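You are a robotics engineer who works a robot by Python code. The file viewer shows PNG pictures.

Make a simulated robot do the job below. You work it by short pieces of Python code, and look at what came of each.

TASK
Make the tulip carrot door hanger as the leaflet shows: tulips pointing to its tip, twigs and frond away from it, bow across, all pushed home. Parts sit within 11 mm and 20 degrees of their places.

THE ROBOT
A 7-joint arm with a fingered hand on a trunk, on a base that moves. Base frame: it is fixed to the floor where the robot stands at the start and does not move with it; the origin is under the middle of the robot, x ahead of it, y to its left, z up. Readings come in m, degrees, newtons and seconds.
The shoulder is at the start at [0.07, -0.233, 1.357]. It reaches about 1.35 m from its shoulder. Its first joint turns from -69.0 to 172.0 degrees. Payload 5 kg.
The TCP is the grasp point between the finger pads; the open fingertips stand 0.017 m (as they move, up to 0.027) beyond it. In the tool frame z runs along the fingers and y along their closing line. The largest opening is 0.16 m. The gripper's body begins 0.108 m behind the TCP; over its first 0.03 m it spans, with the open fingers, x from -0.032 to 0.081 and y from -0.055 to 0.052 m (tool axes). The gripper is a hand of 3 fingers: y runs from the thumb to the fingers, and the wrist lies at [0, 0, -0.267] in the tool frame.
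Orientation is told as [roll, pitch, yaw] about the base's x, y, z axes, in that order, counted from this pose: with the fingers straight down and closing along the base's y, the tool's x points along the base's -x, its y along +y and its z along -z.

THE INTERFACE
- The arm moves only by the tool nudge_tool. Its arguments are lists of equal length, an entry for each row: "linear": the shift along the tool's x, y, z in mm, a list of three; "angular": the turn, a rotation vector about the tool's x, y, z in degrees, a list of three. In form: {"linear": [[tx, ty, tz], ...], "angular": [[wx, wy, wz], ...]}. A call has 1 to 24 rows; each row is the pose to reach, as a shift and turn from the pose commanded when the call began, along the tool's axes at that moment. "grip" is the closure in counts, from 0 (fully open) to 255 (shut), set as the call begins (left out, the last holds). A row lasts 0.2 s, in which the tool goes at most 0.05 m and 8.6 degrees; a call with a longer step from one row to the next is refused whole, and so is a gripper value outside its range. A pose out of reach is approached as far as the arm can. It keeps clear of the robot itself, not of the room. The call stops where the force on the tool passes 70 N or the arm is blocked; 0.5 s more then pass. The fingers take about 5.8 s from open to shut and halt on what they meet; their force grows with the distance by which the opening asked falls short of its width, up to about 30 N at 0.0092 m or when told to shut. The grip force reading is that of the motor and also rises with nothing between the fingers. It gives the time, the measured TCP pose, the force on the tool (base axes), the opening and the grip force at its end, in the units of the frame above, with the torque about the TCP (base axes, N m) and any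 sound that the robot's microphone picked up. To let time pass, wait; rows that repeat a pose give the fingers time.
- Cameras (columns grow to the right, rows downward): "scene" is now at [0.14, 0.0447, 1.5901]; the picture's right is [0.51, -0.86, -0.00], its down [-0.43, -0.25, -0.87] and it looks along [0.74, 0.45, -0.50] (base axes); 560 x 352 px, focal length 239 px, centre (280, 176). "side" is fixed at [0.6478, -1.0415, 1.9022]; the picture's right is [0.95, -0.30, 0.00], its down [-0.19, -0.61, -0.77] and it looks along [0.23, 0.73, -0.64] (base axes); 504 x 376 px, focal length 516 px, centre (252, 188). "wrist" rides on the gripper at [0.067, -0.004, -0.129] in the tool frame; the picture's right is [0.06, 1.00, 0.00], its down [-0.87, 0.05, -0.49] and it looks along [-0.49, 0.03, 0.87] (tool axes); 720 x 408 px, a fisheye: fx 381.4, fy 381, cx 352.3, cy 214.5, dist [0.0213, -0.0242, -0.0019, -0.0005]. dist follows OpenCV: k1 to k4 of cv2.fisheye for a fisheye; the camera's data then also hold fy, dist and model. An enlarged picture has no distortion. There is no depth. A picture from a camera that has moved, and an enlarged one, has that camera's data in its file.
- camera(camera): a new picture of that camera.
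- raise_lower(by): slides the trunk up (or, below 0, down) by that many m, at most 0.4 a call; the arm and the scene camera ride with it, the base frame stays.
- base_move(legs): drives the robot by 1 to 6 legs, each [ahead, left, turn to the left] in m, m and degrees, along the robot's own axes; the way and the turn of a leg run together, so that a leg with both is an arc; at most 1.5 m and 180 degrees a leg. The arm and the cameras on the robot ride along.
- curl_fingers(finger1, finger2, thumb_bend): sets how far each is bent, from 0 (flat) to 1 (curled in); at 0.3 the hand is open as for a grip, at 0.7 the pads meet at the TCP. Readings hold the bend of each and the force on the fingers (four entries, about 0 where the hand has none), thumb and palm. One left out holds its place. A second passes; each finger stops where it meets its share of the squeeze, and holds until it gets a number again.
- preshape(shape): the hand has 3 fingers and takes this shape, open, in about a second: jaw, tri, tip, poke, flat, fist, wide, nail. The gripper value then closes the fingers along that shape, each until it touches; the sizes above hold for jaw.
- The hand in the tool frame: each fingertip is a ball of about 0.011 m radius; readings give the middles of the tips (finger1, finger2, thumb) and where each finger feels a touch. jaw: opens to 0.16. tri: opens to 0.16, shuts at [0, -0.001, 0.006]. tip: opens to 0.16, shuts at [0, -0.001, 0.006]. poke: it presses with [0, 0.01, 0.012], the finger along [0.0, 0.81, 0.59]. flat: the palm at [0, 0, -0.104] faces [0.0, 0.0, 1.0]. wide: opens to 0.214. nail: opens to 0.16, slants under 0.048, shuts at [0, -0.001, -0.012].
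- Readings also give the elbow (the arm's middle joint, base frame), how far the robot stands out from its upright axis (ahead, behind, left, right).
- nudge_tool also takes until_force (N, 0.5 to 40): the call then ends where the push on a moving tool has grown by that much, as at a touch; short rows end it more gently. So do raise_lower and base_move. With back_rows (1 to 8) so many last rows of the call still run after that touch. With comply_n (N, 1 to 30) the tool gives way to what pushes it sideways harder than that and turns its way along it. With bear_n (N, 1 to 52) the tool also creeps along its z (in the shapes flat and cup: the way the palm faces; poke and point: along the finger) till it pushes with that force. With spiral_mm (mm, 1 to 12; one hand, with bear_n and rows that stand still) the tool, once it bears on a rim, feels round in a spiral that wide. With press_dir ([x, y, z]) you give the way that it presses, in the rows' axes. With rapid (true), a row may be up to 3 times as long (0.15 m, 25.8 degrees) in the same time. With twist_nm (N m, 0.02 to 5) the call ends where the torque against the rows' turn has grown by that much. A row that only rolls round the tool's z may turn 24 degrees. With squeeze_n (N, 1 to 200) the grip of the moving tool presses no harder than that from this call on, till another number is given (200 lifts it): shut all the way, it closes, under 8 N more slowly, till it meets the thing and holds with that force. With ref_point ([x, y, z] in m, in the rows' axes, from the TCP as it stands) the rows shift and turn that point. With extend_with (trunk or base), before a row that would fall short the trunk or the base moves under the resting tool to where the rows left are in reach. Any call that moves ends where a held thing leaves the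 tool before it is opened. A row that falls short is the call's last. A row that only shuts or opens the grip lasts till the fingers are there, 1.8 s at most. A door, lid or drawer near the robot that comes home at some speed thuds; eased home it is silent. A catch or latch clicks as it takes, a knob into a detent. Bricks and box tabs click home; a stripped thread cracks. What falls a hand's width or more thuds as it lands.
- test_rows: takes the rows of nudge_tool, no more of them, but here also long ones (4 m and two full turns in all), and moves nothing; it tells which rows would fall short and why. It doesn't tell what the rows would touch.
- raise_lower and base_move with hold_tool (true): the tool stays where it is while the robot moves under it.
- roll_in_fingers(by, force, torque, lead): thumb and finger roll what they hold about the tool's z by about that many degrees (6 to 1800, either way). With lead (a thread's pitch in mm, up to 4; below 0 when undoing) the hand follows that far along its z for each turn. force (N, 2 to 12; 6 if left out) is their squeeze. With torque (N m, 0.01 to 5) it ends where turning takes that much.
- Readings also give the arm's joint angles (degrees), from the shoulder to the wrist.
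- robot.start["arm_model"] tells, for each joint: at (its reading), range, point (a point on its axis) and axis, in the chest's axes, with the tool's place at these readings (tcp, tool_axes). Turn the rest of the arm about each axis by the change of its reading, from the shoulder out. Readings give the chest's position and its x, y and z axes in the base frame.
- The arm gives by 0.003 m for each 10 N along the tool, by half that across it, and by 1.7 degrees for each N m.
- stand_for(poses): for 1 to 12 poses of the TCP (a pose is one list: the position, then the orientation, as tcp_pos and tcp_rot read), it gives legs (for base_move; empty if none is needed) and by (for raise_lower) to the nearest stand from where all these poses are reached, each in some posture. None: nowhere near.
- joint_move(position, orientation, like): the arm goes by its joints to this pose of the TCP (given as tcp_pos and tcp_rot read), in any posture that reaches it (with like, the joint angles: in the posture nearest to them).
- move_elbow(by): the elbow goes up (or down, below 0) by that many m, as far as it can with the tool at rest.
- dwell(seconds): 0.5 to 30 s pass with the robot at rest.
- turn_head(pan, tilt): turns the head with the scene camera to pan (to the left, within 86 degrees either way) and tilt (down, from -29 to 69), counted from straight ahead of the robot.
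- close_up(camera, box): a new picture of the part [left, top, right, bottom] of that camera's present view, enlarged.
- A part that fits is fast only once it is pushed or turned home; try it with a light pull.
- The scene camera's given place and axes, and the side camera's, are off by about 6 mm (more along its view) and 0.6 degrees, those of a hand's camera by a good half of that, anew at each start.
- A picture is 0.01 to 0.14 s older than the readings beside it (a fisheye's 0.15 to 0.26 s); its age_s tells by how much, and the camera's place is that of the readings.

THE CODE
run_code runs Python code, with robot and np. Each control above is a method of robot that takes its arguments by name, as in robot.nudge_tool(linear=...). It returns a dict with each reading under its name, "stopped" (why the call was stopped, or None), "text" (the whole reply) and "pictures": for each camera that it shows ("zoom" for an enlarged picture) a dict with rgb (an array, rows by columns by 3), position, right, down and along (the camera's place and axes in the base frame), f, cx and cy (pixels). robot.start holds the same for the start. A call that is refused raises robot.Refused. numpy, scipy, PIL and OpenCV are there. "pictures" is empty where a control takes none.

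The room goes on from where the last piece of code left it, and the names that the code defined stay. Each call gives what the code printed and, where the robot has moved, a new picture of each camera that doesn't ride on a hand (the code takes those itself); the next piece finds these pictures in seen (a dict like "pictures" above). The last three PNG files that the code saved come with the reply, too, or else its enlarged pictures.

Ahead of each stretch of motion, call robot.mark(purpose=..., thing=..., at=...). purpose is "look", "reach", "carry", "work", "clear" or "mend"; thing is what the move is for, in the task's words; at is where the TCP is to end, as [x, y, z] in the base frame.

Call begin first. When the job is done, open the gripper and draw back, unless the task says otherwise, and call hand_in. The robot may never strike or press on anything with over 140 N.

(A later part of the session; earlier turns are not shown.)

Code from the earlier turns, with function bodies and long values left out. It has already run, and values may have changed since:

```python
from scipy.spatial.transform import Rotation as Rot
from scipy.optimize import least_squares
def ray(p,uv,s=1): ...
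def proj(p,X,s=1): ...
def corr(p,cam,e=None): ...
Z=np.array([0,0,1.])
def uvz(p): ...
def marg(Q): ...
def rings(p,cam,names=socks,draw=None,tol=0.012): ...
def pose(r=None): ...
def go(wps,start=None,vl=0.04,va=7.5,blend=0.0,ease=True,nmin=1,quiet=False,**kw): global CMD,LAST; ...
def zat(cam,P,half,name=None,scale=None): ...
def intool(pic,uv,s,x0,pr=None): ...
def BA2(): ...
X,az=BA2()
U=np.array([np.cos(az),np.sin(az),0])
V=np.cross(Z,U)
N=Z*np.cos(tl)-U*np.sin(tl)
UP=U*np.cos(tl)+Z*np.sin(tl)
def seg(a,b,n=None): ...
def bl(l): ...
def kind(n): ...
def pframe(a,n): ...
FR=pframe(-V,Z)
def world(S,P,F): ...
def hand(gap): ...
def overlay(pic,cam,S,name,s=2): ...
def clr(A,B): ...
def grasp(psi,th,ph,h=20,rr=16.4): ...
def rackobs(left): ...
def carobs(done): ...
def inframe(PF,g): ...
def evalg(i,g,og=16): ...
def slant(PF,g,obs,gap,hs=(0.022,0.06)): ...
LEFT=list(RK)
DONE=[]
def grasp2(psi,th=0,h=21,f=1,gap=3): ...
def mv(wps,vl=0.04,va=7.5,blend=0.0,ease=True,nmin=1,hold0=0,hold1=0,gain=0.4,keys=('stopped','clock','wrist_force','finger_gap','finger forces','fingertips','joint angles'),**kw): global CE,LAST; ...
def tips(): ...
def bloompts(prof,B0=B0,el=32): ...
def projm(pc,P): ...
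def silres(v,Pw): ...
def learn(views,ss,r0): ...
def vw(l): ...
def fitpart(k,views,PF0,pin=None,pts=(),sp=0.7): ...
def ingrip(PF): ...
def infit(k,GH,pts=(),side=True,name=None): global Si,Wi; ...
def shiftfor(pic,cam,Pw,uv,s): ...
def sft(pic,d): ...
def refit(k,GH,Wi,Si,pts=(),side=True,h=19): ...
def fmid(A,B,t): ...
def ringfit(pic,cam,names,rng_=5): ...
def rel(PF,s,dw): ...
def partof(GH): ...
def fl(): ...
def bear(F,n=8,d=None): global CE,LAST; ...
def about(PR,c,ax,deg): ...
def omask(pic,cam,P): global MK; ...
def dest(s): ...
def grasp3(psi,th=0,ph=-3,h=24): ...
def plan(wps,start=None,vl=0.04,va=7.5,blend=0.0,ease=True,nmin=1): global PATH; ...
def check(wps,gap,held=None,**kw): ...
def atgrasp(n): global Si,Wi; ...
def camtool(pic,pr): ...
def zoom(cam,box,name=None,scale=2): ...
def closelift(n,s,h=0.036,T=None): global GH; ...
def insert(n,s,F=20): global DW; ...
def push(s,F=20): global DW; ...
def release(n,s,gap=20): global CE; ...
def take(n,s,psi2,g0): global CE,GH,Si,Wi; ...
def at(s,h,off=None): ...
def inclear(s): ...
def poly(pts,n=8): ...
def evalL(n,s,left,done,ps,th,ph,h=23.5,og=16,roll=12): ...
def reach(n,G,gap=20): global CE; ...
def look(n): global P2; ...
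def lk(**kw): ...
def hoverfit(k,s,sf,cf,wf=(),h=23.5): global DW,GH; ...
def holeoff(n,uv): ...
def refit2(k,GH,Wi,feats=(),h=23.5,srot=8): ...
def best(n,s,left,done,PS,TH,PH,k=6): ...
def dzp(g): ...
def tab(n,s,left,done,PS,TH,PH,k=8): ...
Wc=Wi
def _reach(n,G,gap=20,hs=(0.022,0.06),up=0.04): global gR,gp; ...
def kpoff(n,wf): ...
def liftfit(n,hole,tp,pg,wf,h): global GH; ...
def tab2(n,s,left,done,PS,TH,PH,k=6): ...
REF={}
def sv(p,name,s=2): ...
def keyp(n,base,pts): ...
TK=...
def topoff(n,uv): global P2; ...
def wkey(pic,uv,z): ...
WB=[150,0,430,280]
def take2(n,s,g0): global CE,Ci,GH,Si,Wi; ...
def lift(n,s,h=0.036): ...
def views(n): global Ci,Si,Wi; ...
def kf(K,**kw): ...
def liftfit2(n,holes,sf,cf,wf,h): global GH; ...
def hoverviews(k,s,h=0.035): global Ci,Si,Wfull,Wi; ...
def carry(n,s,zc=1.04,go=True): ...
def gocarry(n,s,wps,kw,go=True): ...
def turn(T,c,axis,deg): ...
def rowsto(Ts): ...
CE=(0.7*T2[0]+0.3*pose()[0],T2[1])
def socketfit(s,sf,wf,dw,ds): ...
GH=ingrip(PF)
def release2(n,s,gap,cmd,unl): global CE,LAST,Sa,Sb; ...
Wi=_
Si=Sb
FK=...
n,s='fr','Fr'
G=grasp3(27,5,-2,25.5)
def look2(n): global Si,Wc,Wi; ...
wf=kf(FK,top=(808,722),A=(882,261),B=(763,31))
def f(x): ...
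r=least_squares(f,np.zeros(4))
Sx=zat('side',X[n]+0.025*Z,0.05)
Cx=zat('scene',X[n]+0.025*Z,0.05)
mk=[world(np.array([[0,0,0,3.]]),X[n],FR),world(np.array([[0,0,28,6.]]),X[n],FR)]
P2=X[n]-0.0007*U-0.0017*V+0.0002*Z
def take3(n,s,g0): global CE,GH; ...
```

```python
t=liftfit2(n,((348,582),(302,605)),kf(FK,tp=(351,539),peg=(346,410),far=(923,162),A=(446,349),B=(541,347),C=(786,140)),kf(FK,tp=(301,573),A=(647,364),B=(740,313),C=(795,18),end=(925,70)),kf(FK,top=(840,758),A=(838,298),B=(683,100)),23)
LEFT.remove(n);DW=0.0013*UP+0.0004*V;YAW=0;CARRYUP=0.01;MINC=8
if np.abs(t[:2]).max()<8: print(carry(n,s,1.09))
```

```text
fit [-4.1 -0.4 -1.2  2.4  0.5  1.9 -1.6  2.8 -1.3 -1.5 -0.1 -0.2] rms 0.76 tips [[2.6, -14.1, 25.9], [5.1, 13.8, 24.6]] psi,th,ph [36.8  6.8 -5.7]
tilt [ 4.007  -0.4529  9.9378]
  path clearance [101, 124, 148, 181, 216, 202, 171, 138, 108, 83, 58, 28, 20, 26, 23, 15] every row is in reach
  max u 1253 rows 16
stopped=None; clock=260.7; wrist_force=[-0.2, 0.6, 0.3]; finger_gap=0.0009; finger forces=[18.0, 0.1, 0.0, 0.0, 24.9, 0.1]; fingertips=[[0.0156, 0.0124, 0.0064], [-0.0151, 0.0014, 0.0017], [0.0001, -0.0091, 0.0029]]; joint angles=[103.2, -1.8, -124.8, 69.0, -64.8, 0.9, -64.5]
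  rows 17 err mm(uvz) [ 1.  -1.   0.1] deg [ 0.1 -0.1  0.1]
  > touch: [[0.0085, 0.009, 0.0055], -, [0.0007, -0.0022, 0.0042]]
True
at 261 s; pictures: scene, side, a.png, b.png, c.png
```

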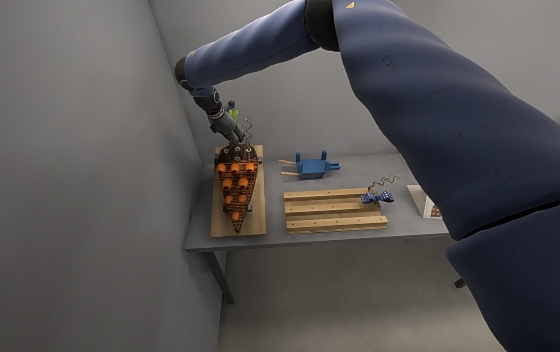

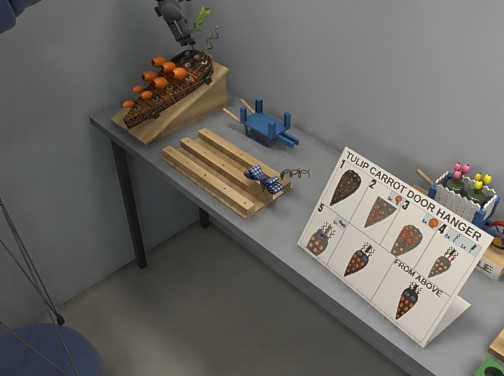

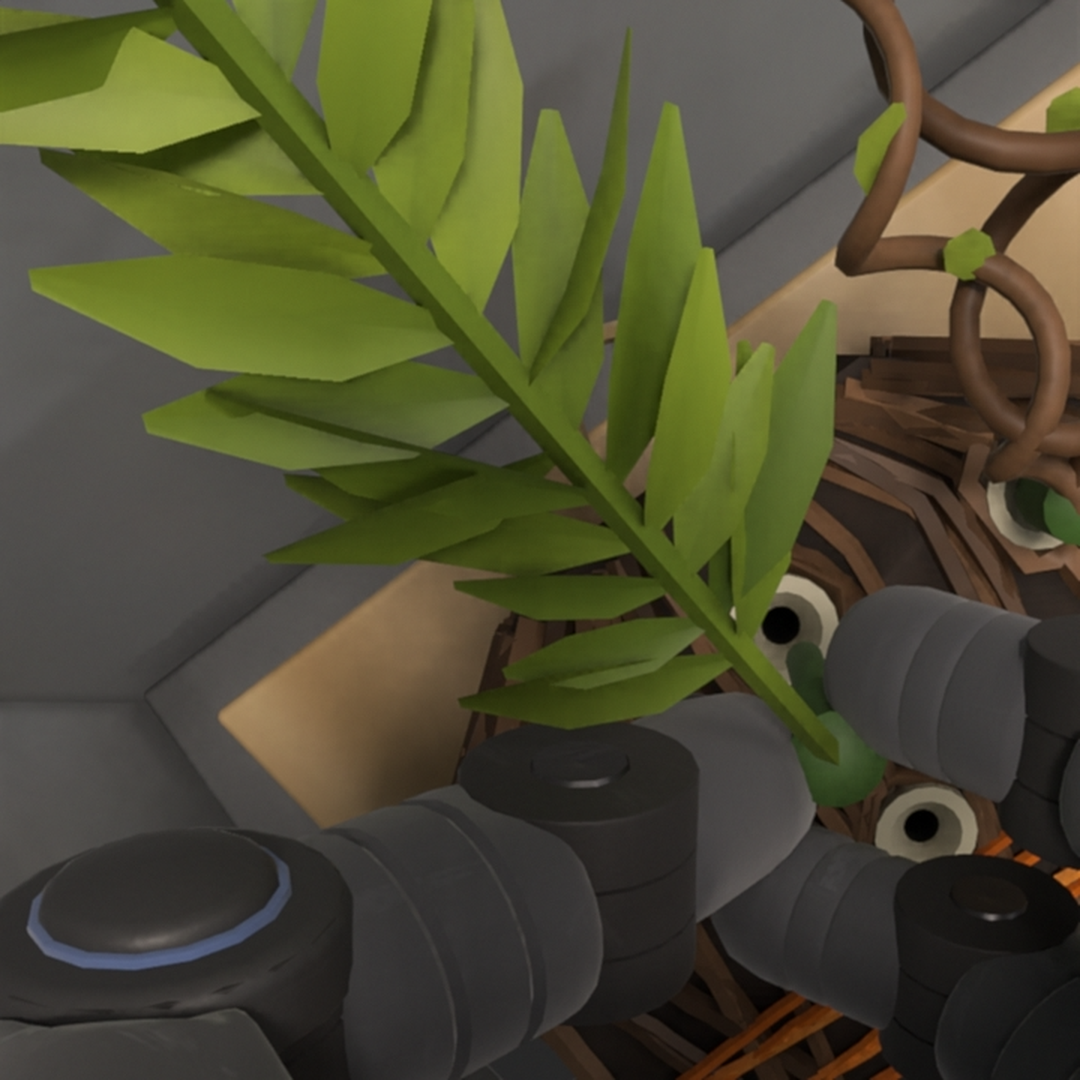

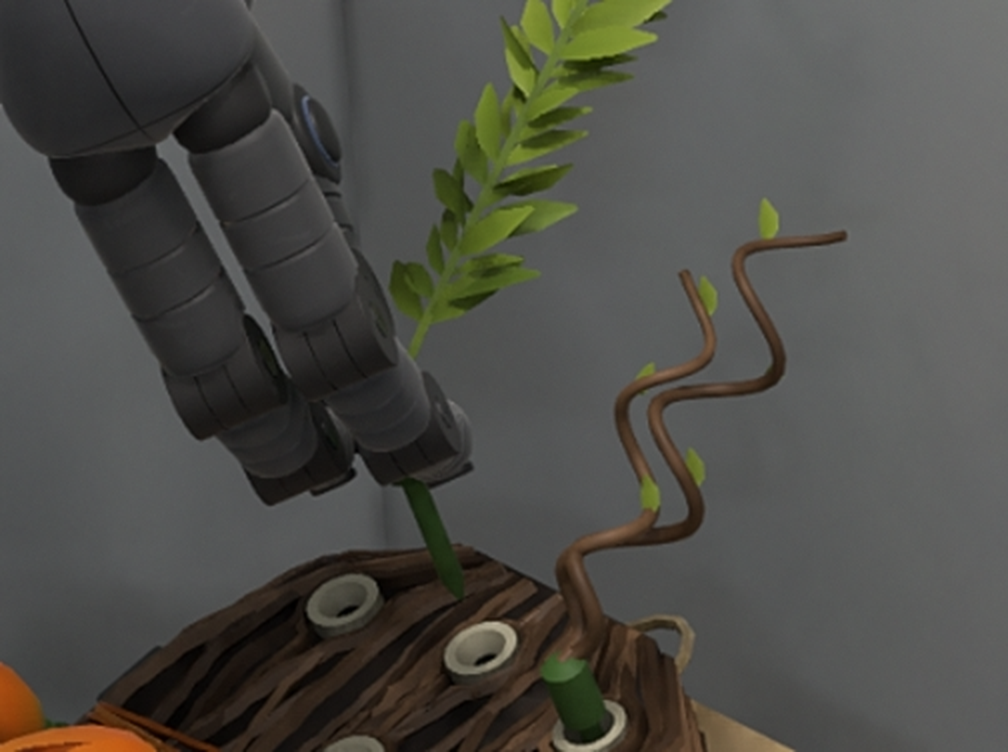

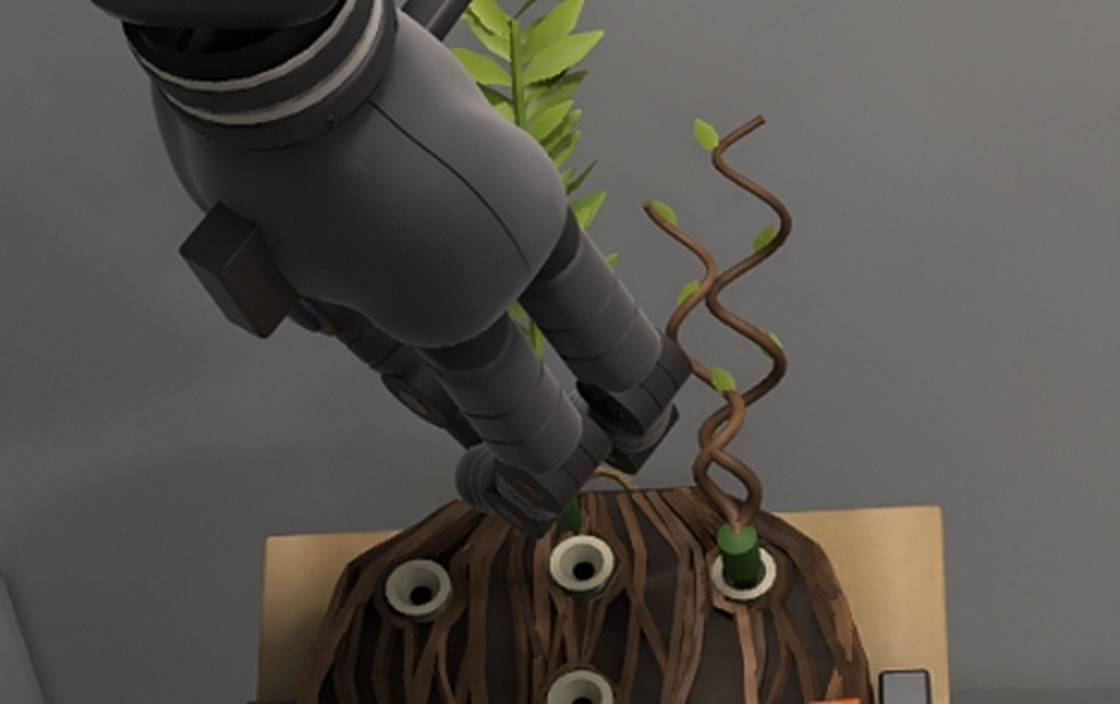

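```python
print('wrist',uvz(pose()[0]+pose()[1]@[0,0,-0.267]))
ok=hoverfit('fr',s,kf(FK,tp=(461,597),peg=(417,490),A=(541,273),B=(579,208),C=(501,16)),kf(FK,tp=(576,535),B=(607,192),A=(619,255)),kf(FK,top=(837,759),A=(829,302),B=(671,104)),h=24)
print(ok);c=inclear(s)
if ok and c>3:
    ok=insert(n,s,18);print(ok)
    _=zat('side',X[s]+0.03*N,0.06,'b.png');_=zoom('wrist',WB,'a.png',1.5)
```

```text
wrist [1.0668 0.2312 1.3634]
  ring wrist ['T0', 'T1L', 'T1R', 'T2L', 'T2R', 'T3L', 'T3M', 'T3R', 'Bw', 'TwL', 'Fr', 'TwR'] up,v 2.0 0.0 peak 4.0
  ring scene ['T0', 'T1L', 'T1R', 'T2L', 'T2R', 'T3L', 'T3M', 'T3R', 'Bw', 'TwL', 'Fr', 'TwR'] up,v -0.25 0.75 peak 3.9
  fit [ 0.   0.4 -0.4 -0.2 -0.3  0.2 -0.3  0.1 -0.4  0.  -0.9 -1. ] rms 0.59 tips [[4.5, -13.4, 25.4], [5.1, 13.4, 25.1]] psi,th,ph [37.   6.4 -5.6]
   seen minus fit side [  0   0 -30] [0.6 1.  1.6]
   seen minus fit side [ 44. -24.  50.] [0.5 0.7 1.2]
   seen minus fit side [ 63. -21.  56.] [0.4 0.3 0.7]
   seen minus fit side [86. 20. 83.] [0.  0.3 0.4]
   seen minus fit scene [  0   0 -30] [ 0.3 -0.3  0.2]
   seen minus fit scene [ 63. -21.  56.] [ 0.4 -0.1  0.3]
   seen minus fit scene [ 44. -24.  50.] [ 0.6 -0.   0.4]
  DW [ 1.7 -0.2 -0.7]
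  point off socket (up,v,n) [ 0.9 -0.1 15. ] rot [-0.1 -0.3  0.1]
True
  yaw 0 clear on the way down [30.0, 23.3, 17.7, 13.5, 10.5, 9.7] opened 9.5
stopped=None; clock=263.2; wrist_force=[0.2, -0.2, -0.4]; finger_gap=0.001; finger forces=[18.8, 0.0, 0.0, 0.0, 26.1, 0.1]; fingertips=[[0.0156, 0.0124, 0.0064], [-0.0151, 0.0014, 0.0017], [0.0001, -0.0091, 0.0029]]; joint angles=[99.7, -3.1, -126.1, 64.3, -62.9, 0.5, -66.4]
  rows 11 err mm(uvz) [-0.   0.5 -0.8] deg [-0.1  0.1  0.1]
  > touch: [[0.0084, 0.0096, 0.0045], -, [0.0006, -0.002, 0.0042]]
  force up,v,n [-0.1 -0.3 -0.4] mean [-0.1 -0.3 -0.4] moment [0.0, 0.01, 0.03]
  point off socket (up,v,n) [ -0.4   0.4 -30.8] rot [-0.1  0.  -0.1]
stopped=stopped in row 9: the force on the tool changed by as much as was asked; the commanded pose now lies on the row's line, as far along as the tool got; clock=265.5; wrist_force=[-5.8, -0.4, 4.1]; finger_gap=0.0014; finger forces=[17.6, 0.0, 0.1, 0.0, 29.0, 0.1]; fingertips=[[0.0149, 0.0142, 0.0055], [-0.0151, 0.0014, 0.0017], [-0.0001, -0.0077, 0.0031]]; joint angles=[98.9, -3.5, -126.4, 62.8, -62.6, 0.6, -67.1]
  rows 9 err mm(uvz) [-2.5  1.5  8.9] deg [-0.2  0.1  0.1]
  > touch: [[0.0089, 0.0093, 0.005], -, [0.0003, -0.0011, 0.003]]
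  > heard: snap
  > stopped in row 9: the force on the tool changed by as much as was asked; the commanded pose now lies on the row's line, as far along as the tool got
  force up,v,n [-3.7  2.2  5.7] mean [-3.7  2.2  5.7] moment [-0.02, -0.04, -0.01]
  point off socket (up,v,n) [  0.6   1.3 -39.8] rot [-0.2  0.1 -0.1]
True
at 266 s; pictures: scene, side, b.png, a.png
```

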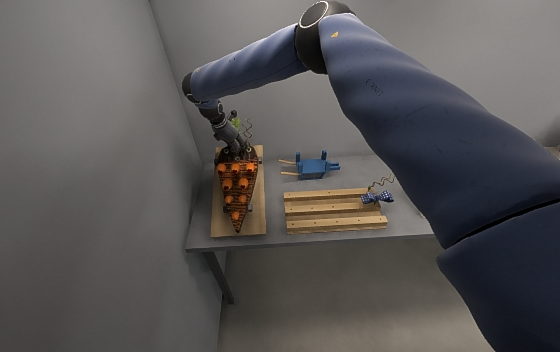

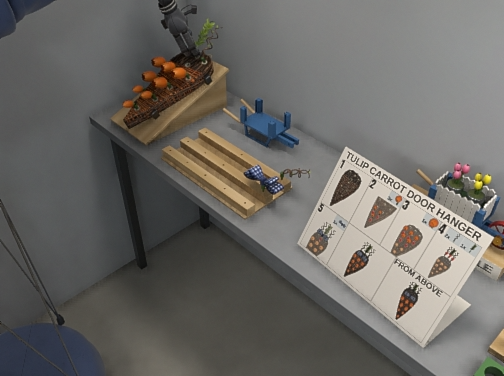

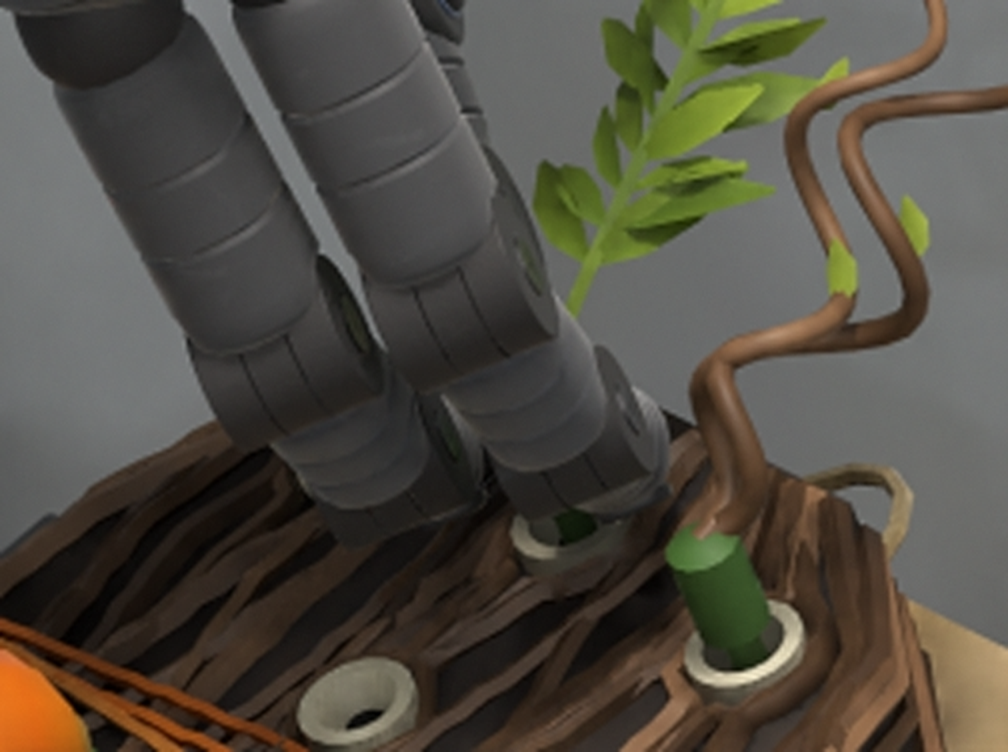

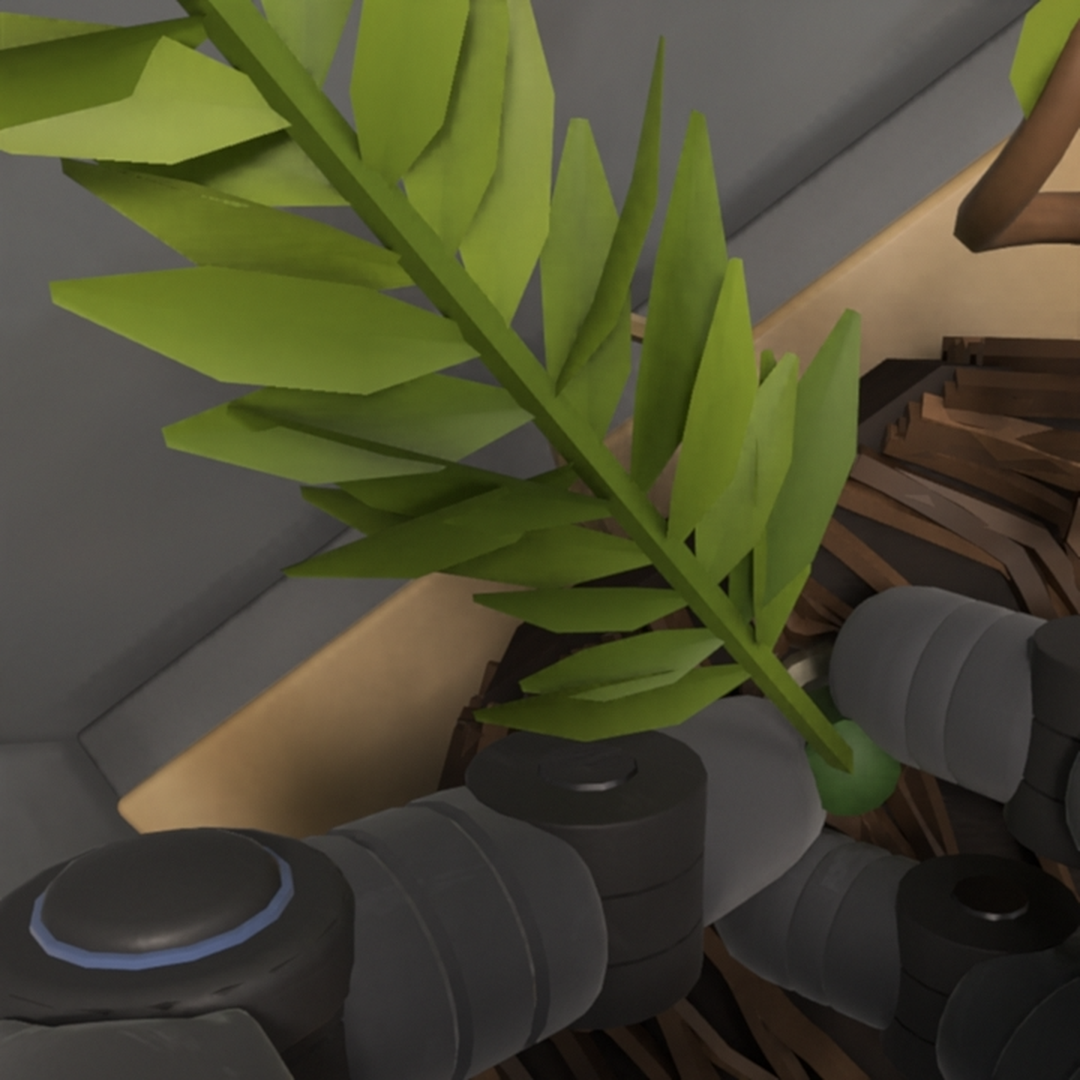

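```python
p,R=pose()
print(release2(n,s,18,(p-0.0015*N,R),0.002))
print(evalL('twB','TwL',['bow'],DONE,24,5,-2,h=25.5,roll=5),evalL('twB','TwL',['bow'],DONE,24,5,-2,h=25.5,roll=12))
sv(REF['twB'][1],'a.png')
```

```text
slant [[-31.0, -9.0, 22.0], [-31.0, -9.0, 60.0]] clear [0.4, 2.6, 15.9]
['wrist_force: [0.2, -0.7, -0.3]', 'finger_gap: 0.019']
True
[-1.8 17.6 12.2] [-0.9 17.6 14.4]
at 268 s; pictures: scene, side, b.png, c.png, a.png
```

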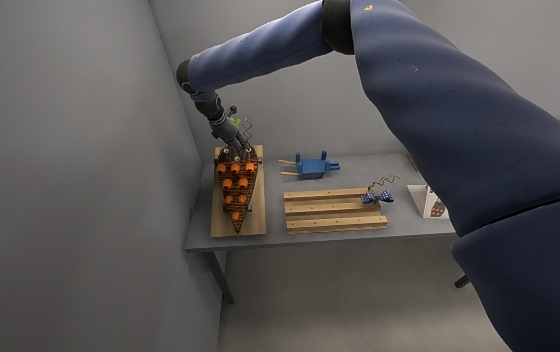

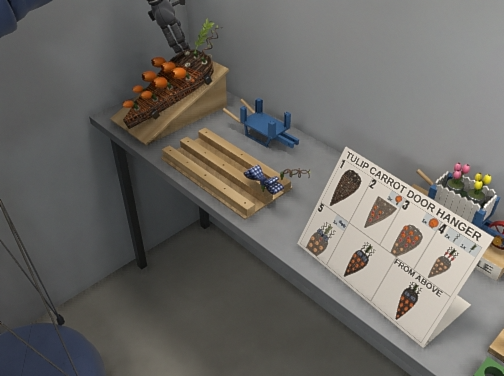

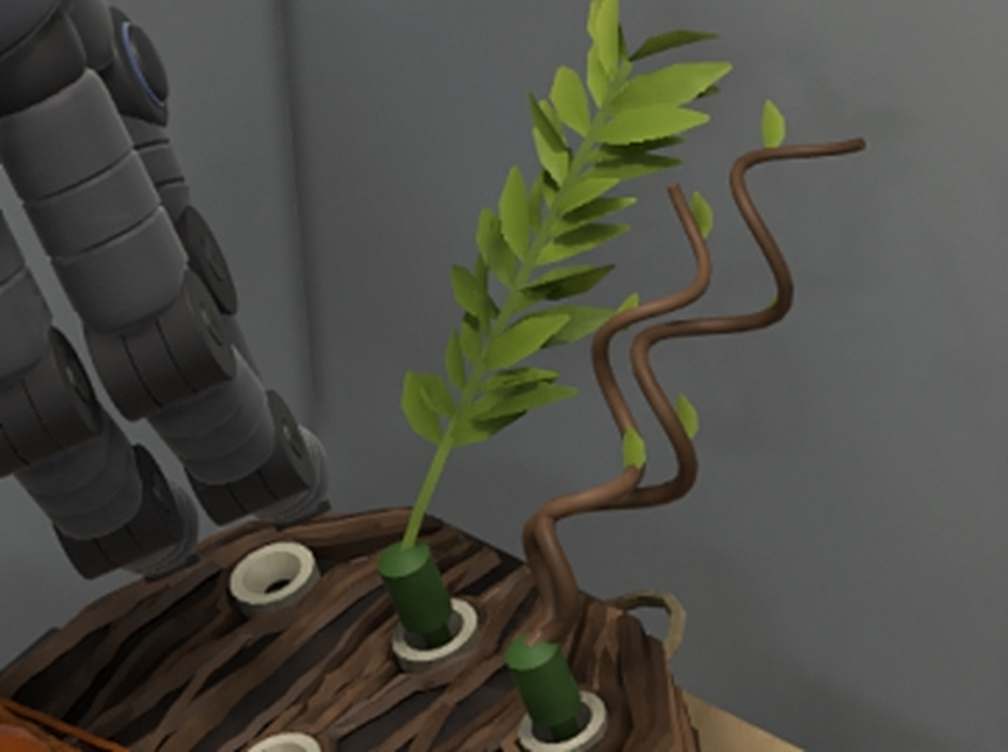

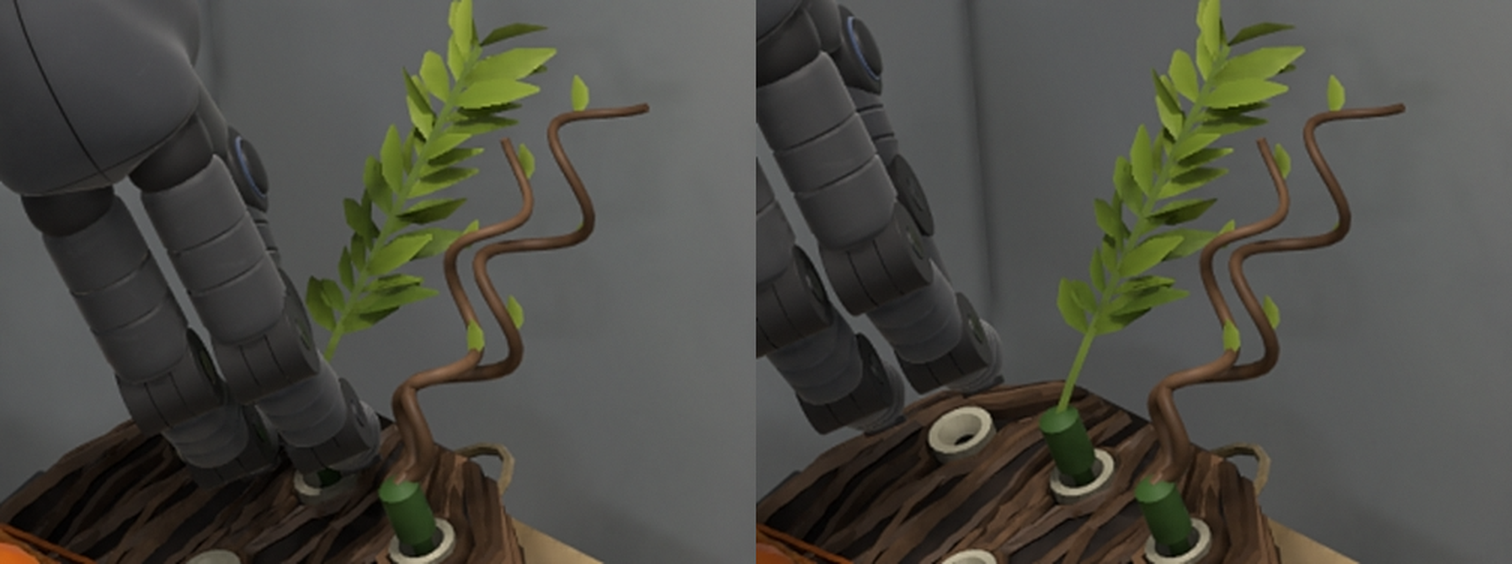

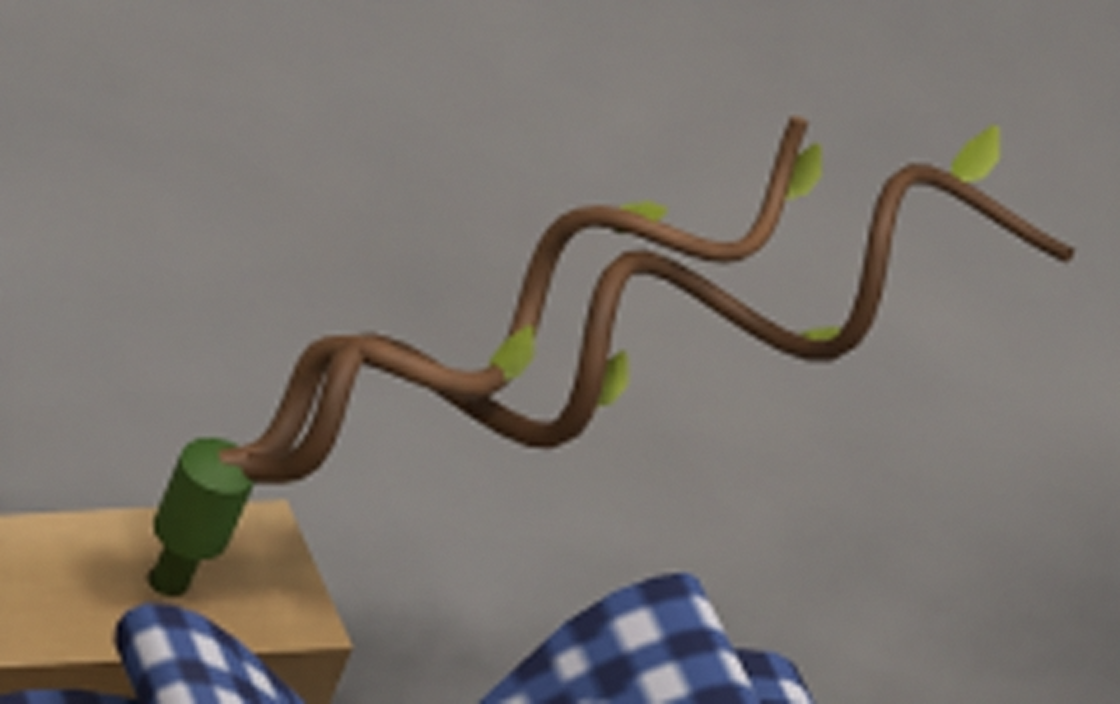

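```python
n,s='twB','TwL'
G=grasp3(27,5,-2,25.4);HG=25.4;RUP=0.025
if reach(n,G,19): look2(n)
```

```text
slant [[-31.0, -9.0, 22.0], [-31.0, -9.0, 60.0]] clear [2.9, 5.3, 11.4]
  path clearance [43, 41, 59, 87, 116, 147, 181, 218, 189, 151, 115, 83, 55, 34, 18, 11, 10, 7, 5, 3] every row is in reach
stopped=None; clock=272.7; wrist_force=[0.5, -0.5, 0.3]; finger_gap=0.019; finger forces=[0.1, 0.0, 0.1, 0.1, 0.0, 0.1]; fingertips=[[0.0141, 0.02, 0.0065], [-0.0153, 0.0188, 0.0066], [0.0, -0.0205, 0.0051]]; joint angles=[90.1, 45.3, -121.5, 75.8, -64.7, 6.7, -26.3]
  rows 20 err mm(uvz) [ 2.4 -2.8 -2.6] deg [-0.2 -0.1  0.1]
top [554.788  587.6899] hole [526.4489 457.5651]
at 273 s; pictures: scene, side, c.png, a.png, b.png
```

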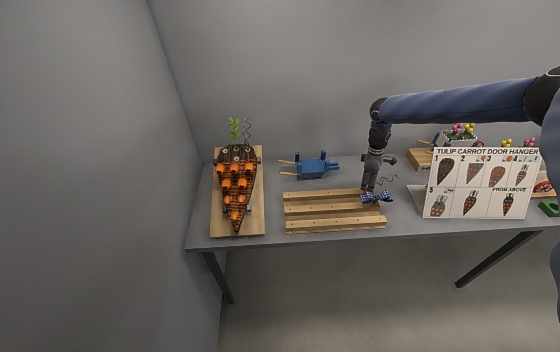

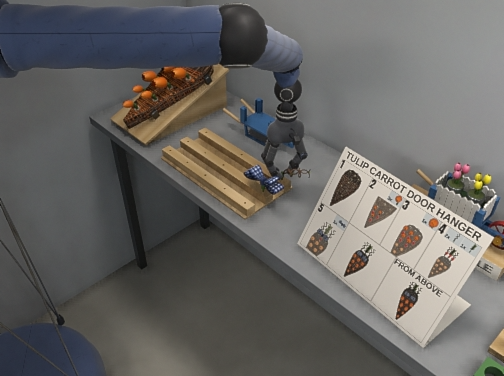

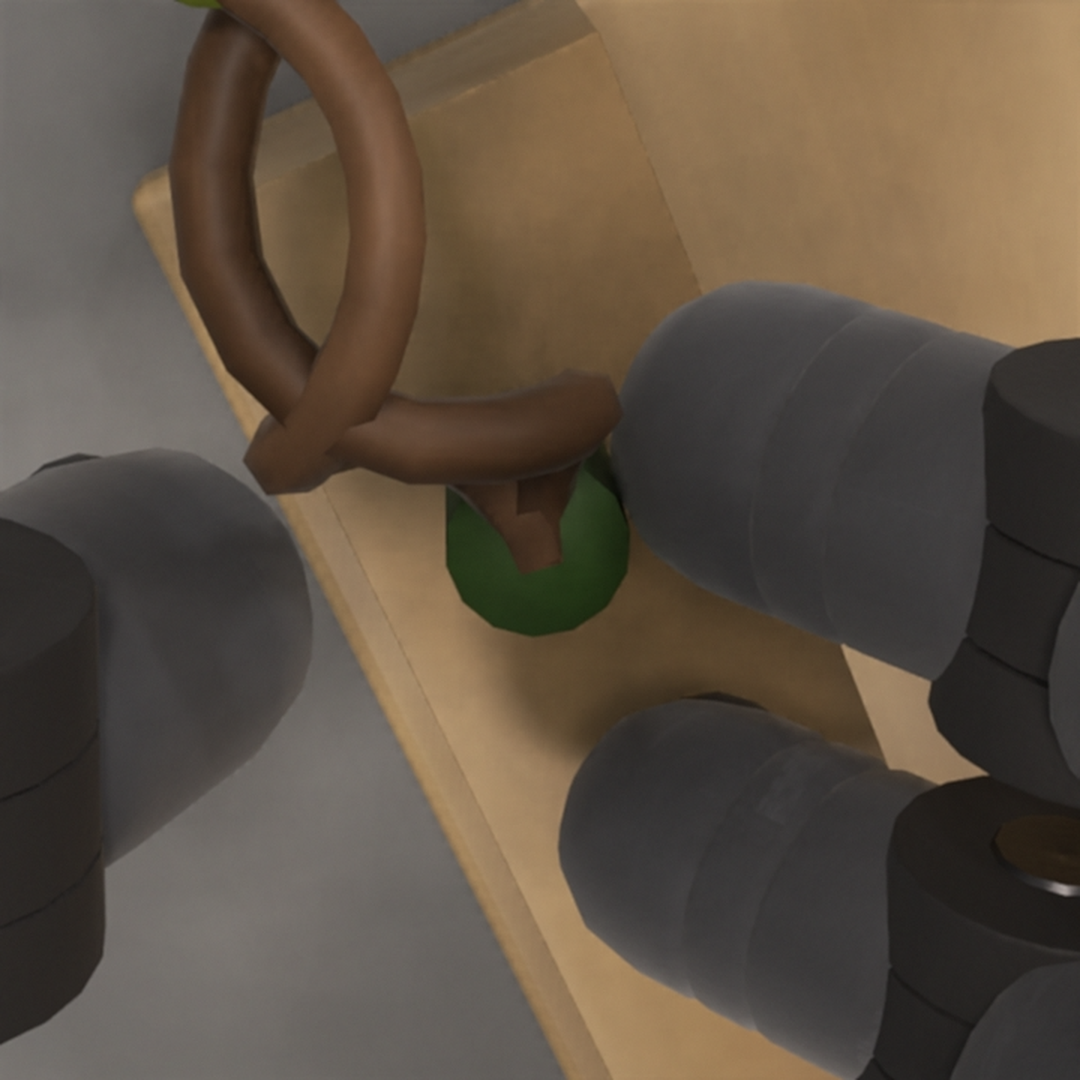

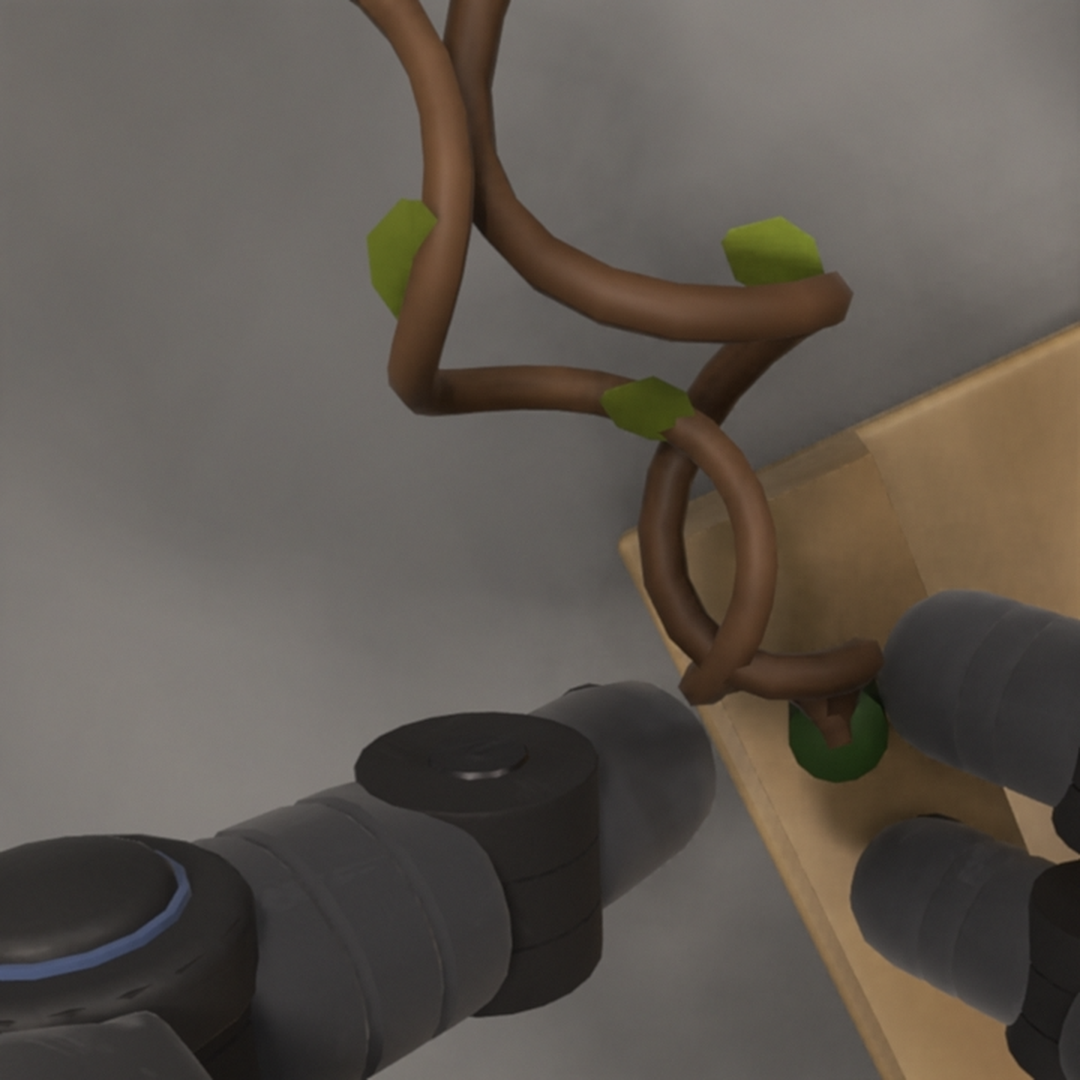

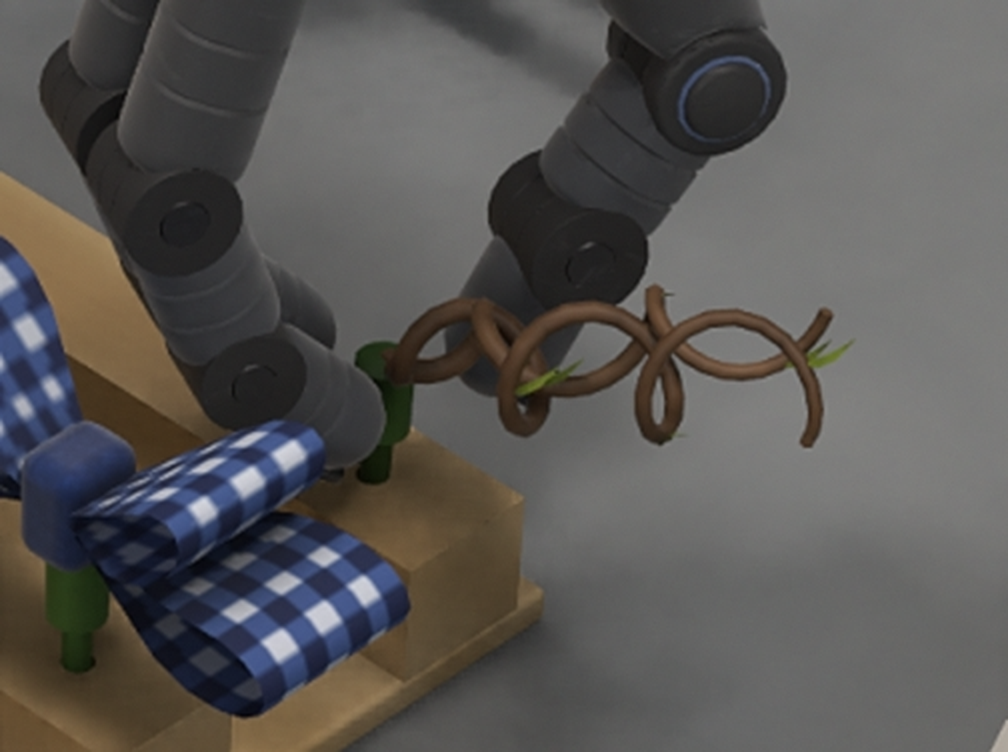

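```python
topoff(n,(538,548))
wf=kf(TK,top=(838,735),w3=(773,252),w4=(648,408))
r=least_squares(f,np.zeros(4));print(r.x,np.abs(r.fun).max())
Sx=zat('side',X[n]+0.025*Z,0.05);Cx=zat('scene',X[n]+0.025*Z,0.05)
mk=[world(np.array([[0,0,0,3.]]),X[n],FR),world(np.array([[0,0,28,6.]]),X[n],FR)]
overlay(Sx,'side',tips()+mk,'b.png',2);overlay(Cx,'scene',tips()+mk,'c.png',2)
Wbow=zat('wrist',X['bow']+0.04*Z,0.06,'a.png')
```

```text
offset [-0.1 -2.9  0. ] to go [-2.5 -0.1  2.6]
[ 0.1887 -2.2698 -1.9701  0.27  ] 0.10061359746358148
at 273 s; pictures: b.png, c.png, a.png
```

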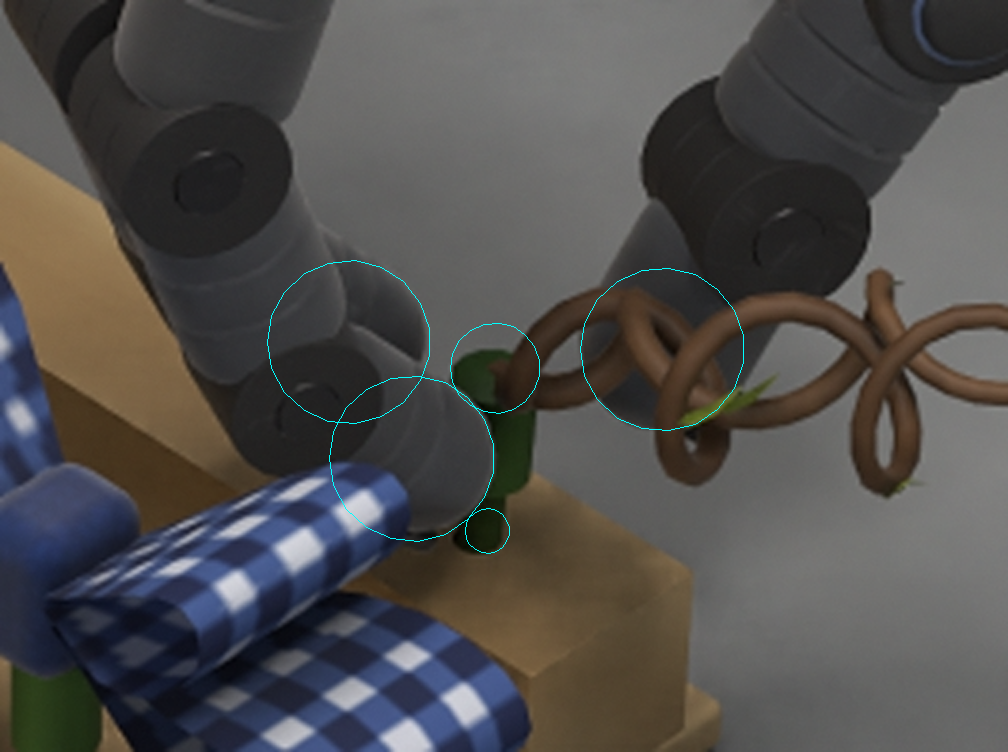

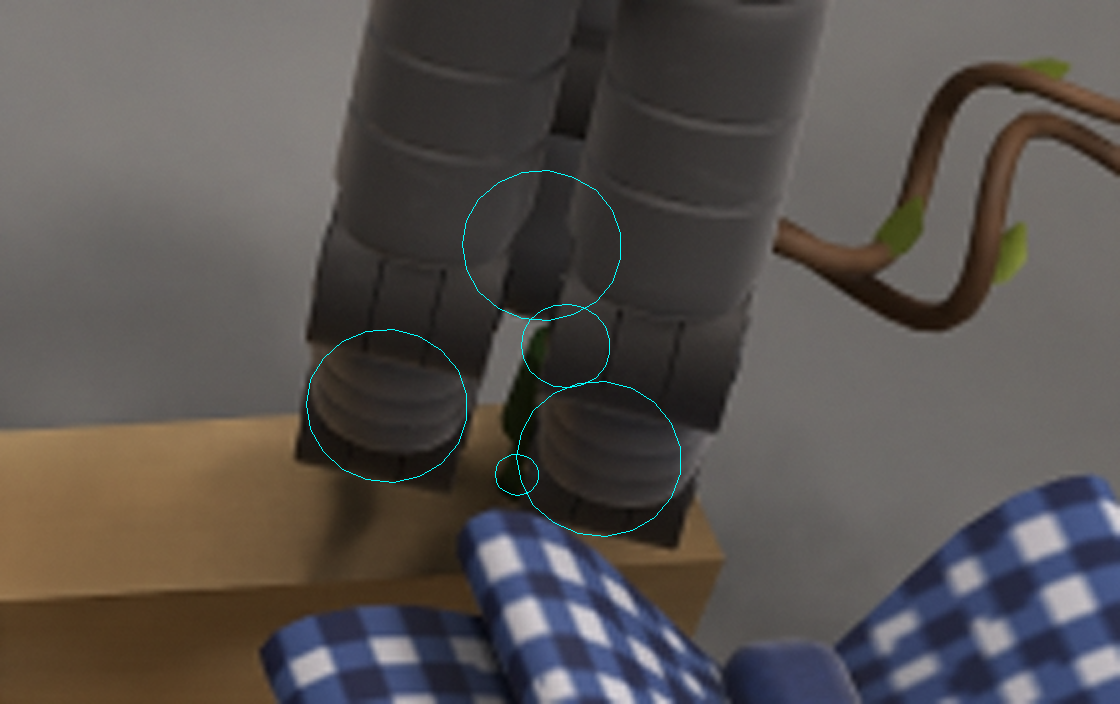

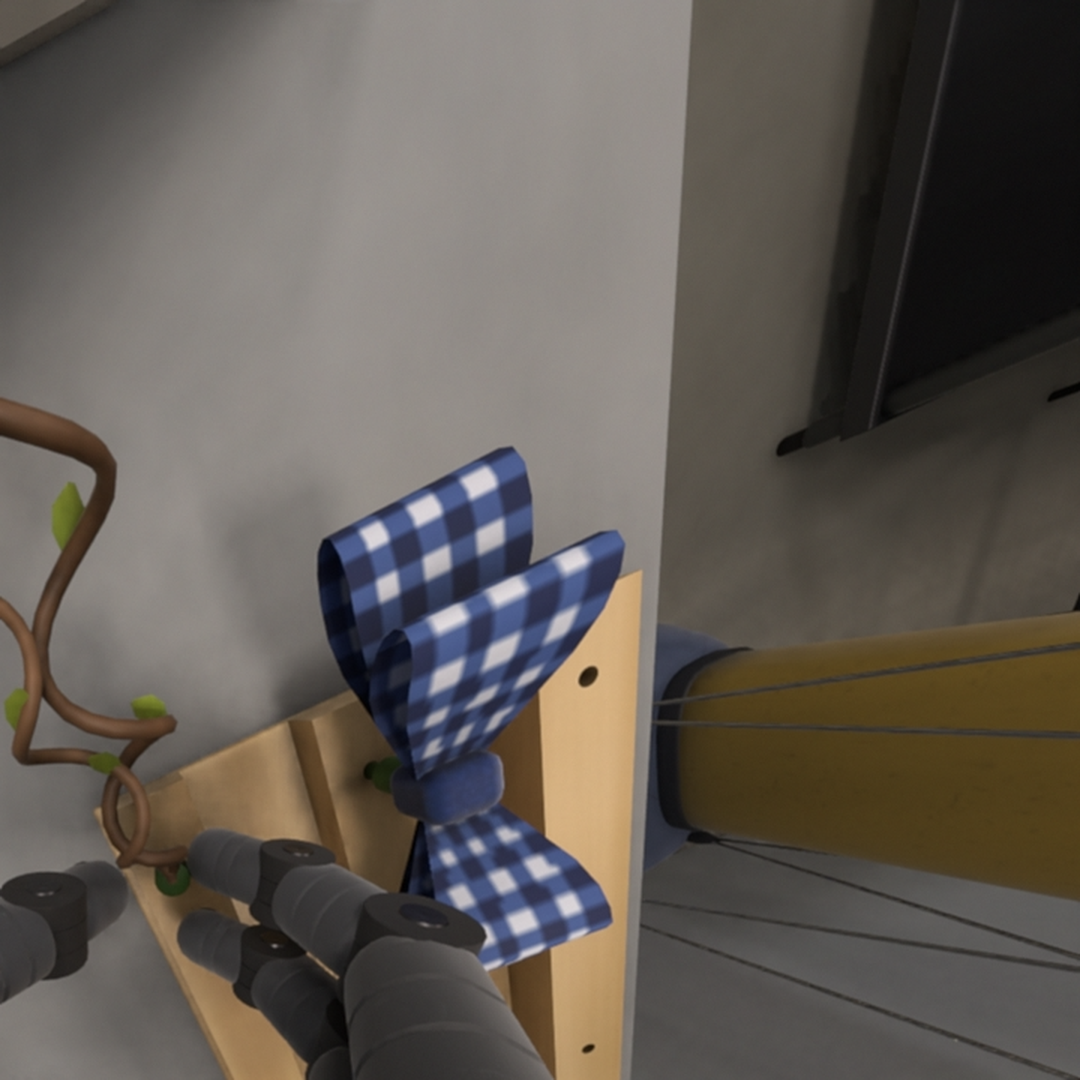

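```python
P2=X[n]+0.0001*U-0.0022*V-0.0006*Z
print(take3(n,s,grasp3(36,5,-5,24)))
```

```text
stopped=None; clock=274.1; wrist_force=[-0.2, -0.8, 0.3]; finger_gap=0.0004; finger forces=[17.7, 0.0, 0.1, 0.0, 24.6, 0.1]; fingertips=[[0.0149, 0.0143, 0.0073], [-0.0153, 0.0026, 0.002], [-0.0003, -0.008, 0.0033]]; joint angles=[90.3, 45.5, -121.4, 76.3, -64.9, 6.5, -26.1]
  rows 5 err mm(uvz) [-1.4 -0.7  0.2] deg [-0.1  0.  -0. ]
  > mean force: [-0.24, -0.53, 0.08]
  > touch: [[0.0084, 0.0104, 0.0062], -, [0.0002, -0.0001, 0.0039]]
stopped=None; clock=276.3; wrist_force=[0.9, -0.4, 0.3]; finger_gap=0.0; finger forces=[10.3, 0.1, 0.0, 0.0, 12.5, 0.0]; fingertips=[[0.0149, 0.0143, 0.0073], [-0.0155, 0.0032, 0.0038], [-0.0004, -0.0084, 0.0035]]; joint angles=[92.7, 46.5, -120.6, 78.1, -67.5, 6.8, -26.0]
  rows 9 err mm(uvz) [ 1.1 -0.   0.1] deg [-0.1 -0.1 -0. ]
  > touch: [[0.0087, 0.0084, 0.0057], -, [0.0011, -0.0001, 0.0051]]
True
at 276 s; pictures: scene, side, a.png, b.png, c.png
```

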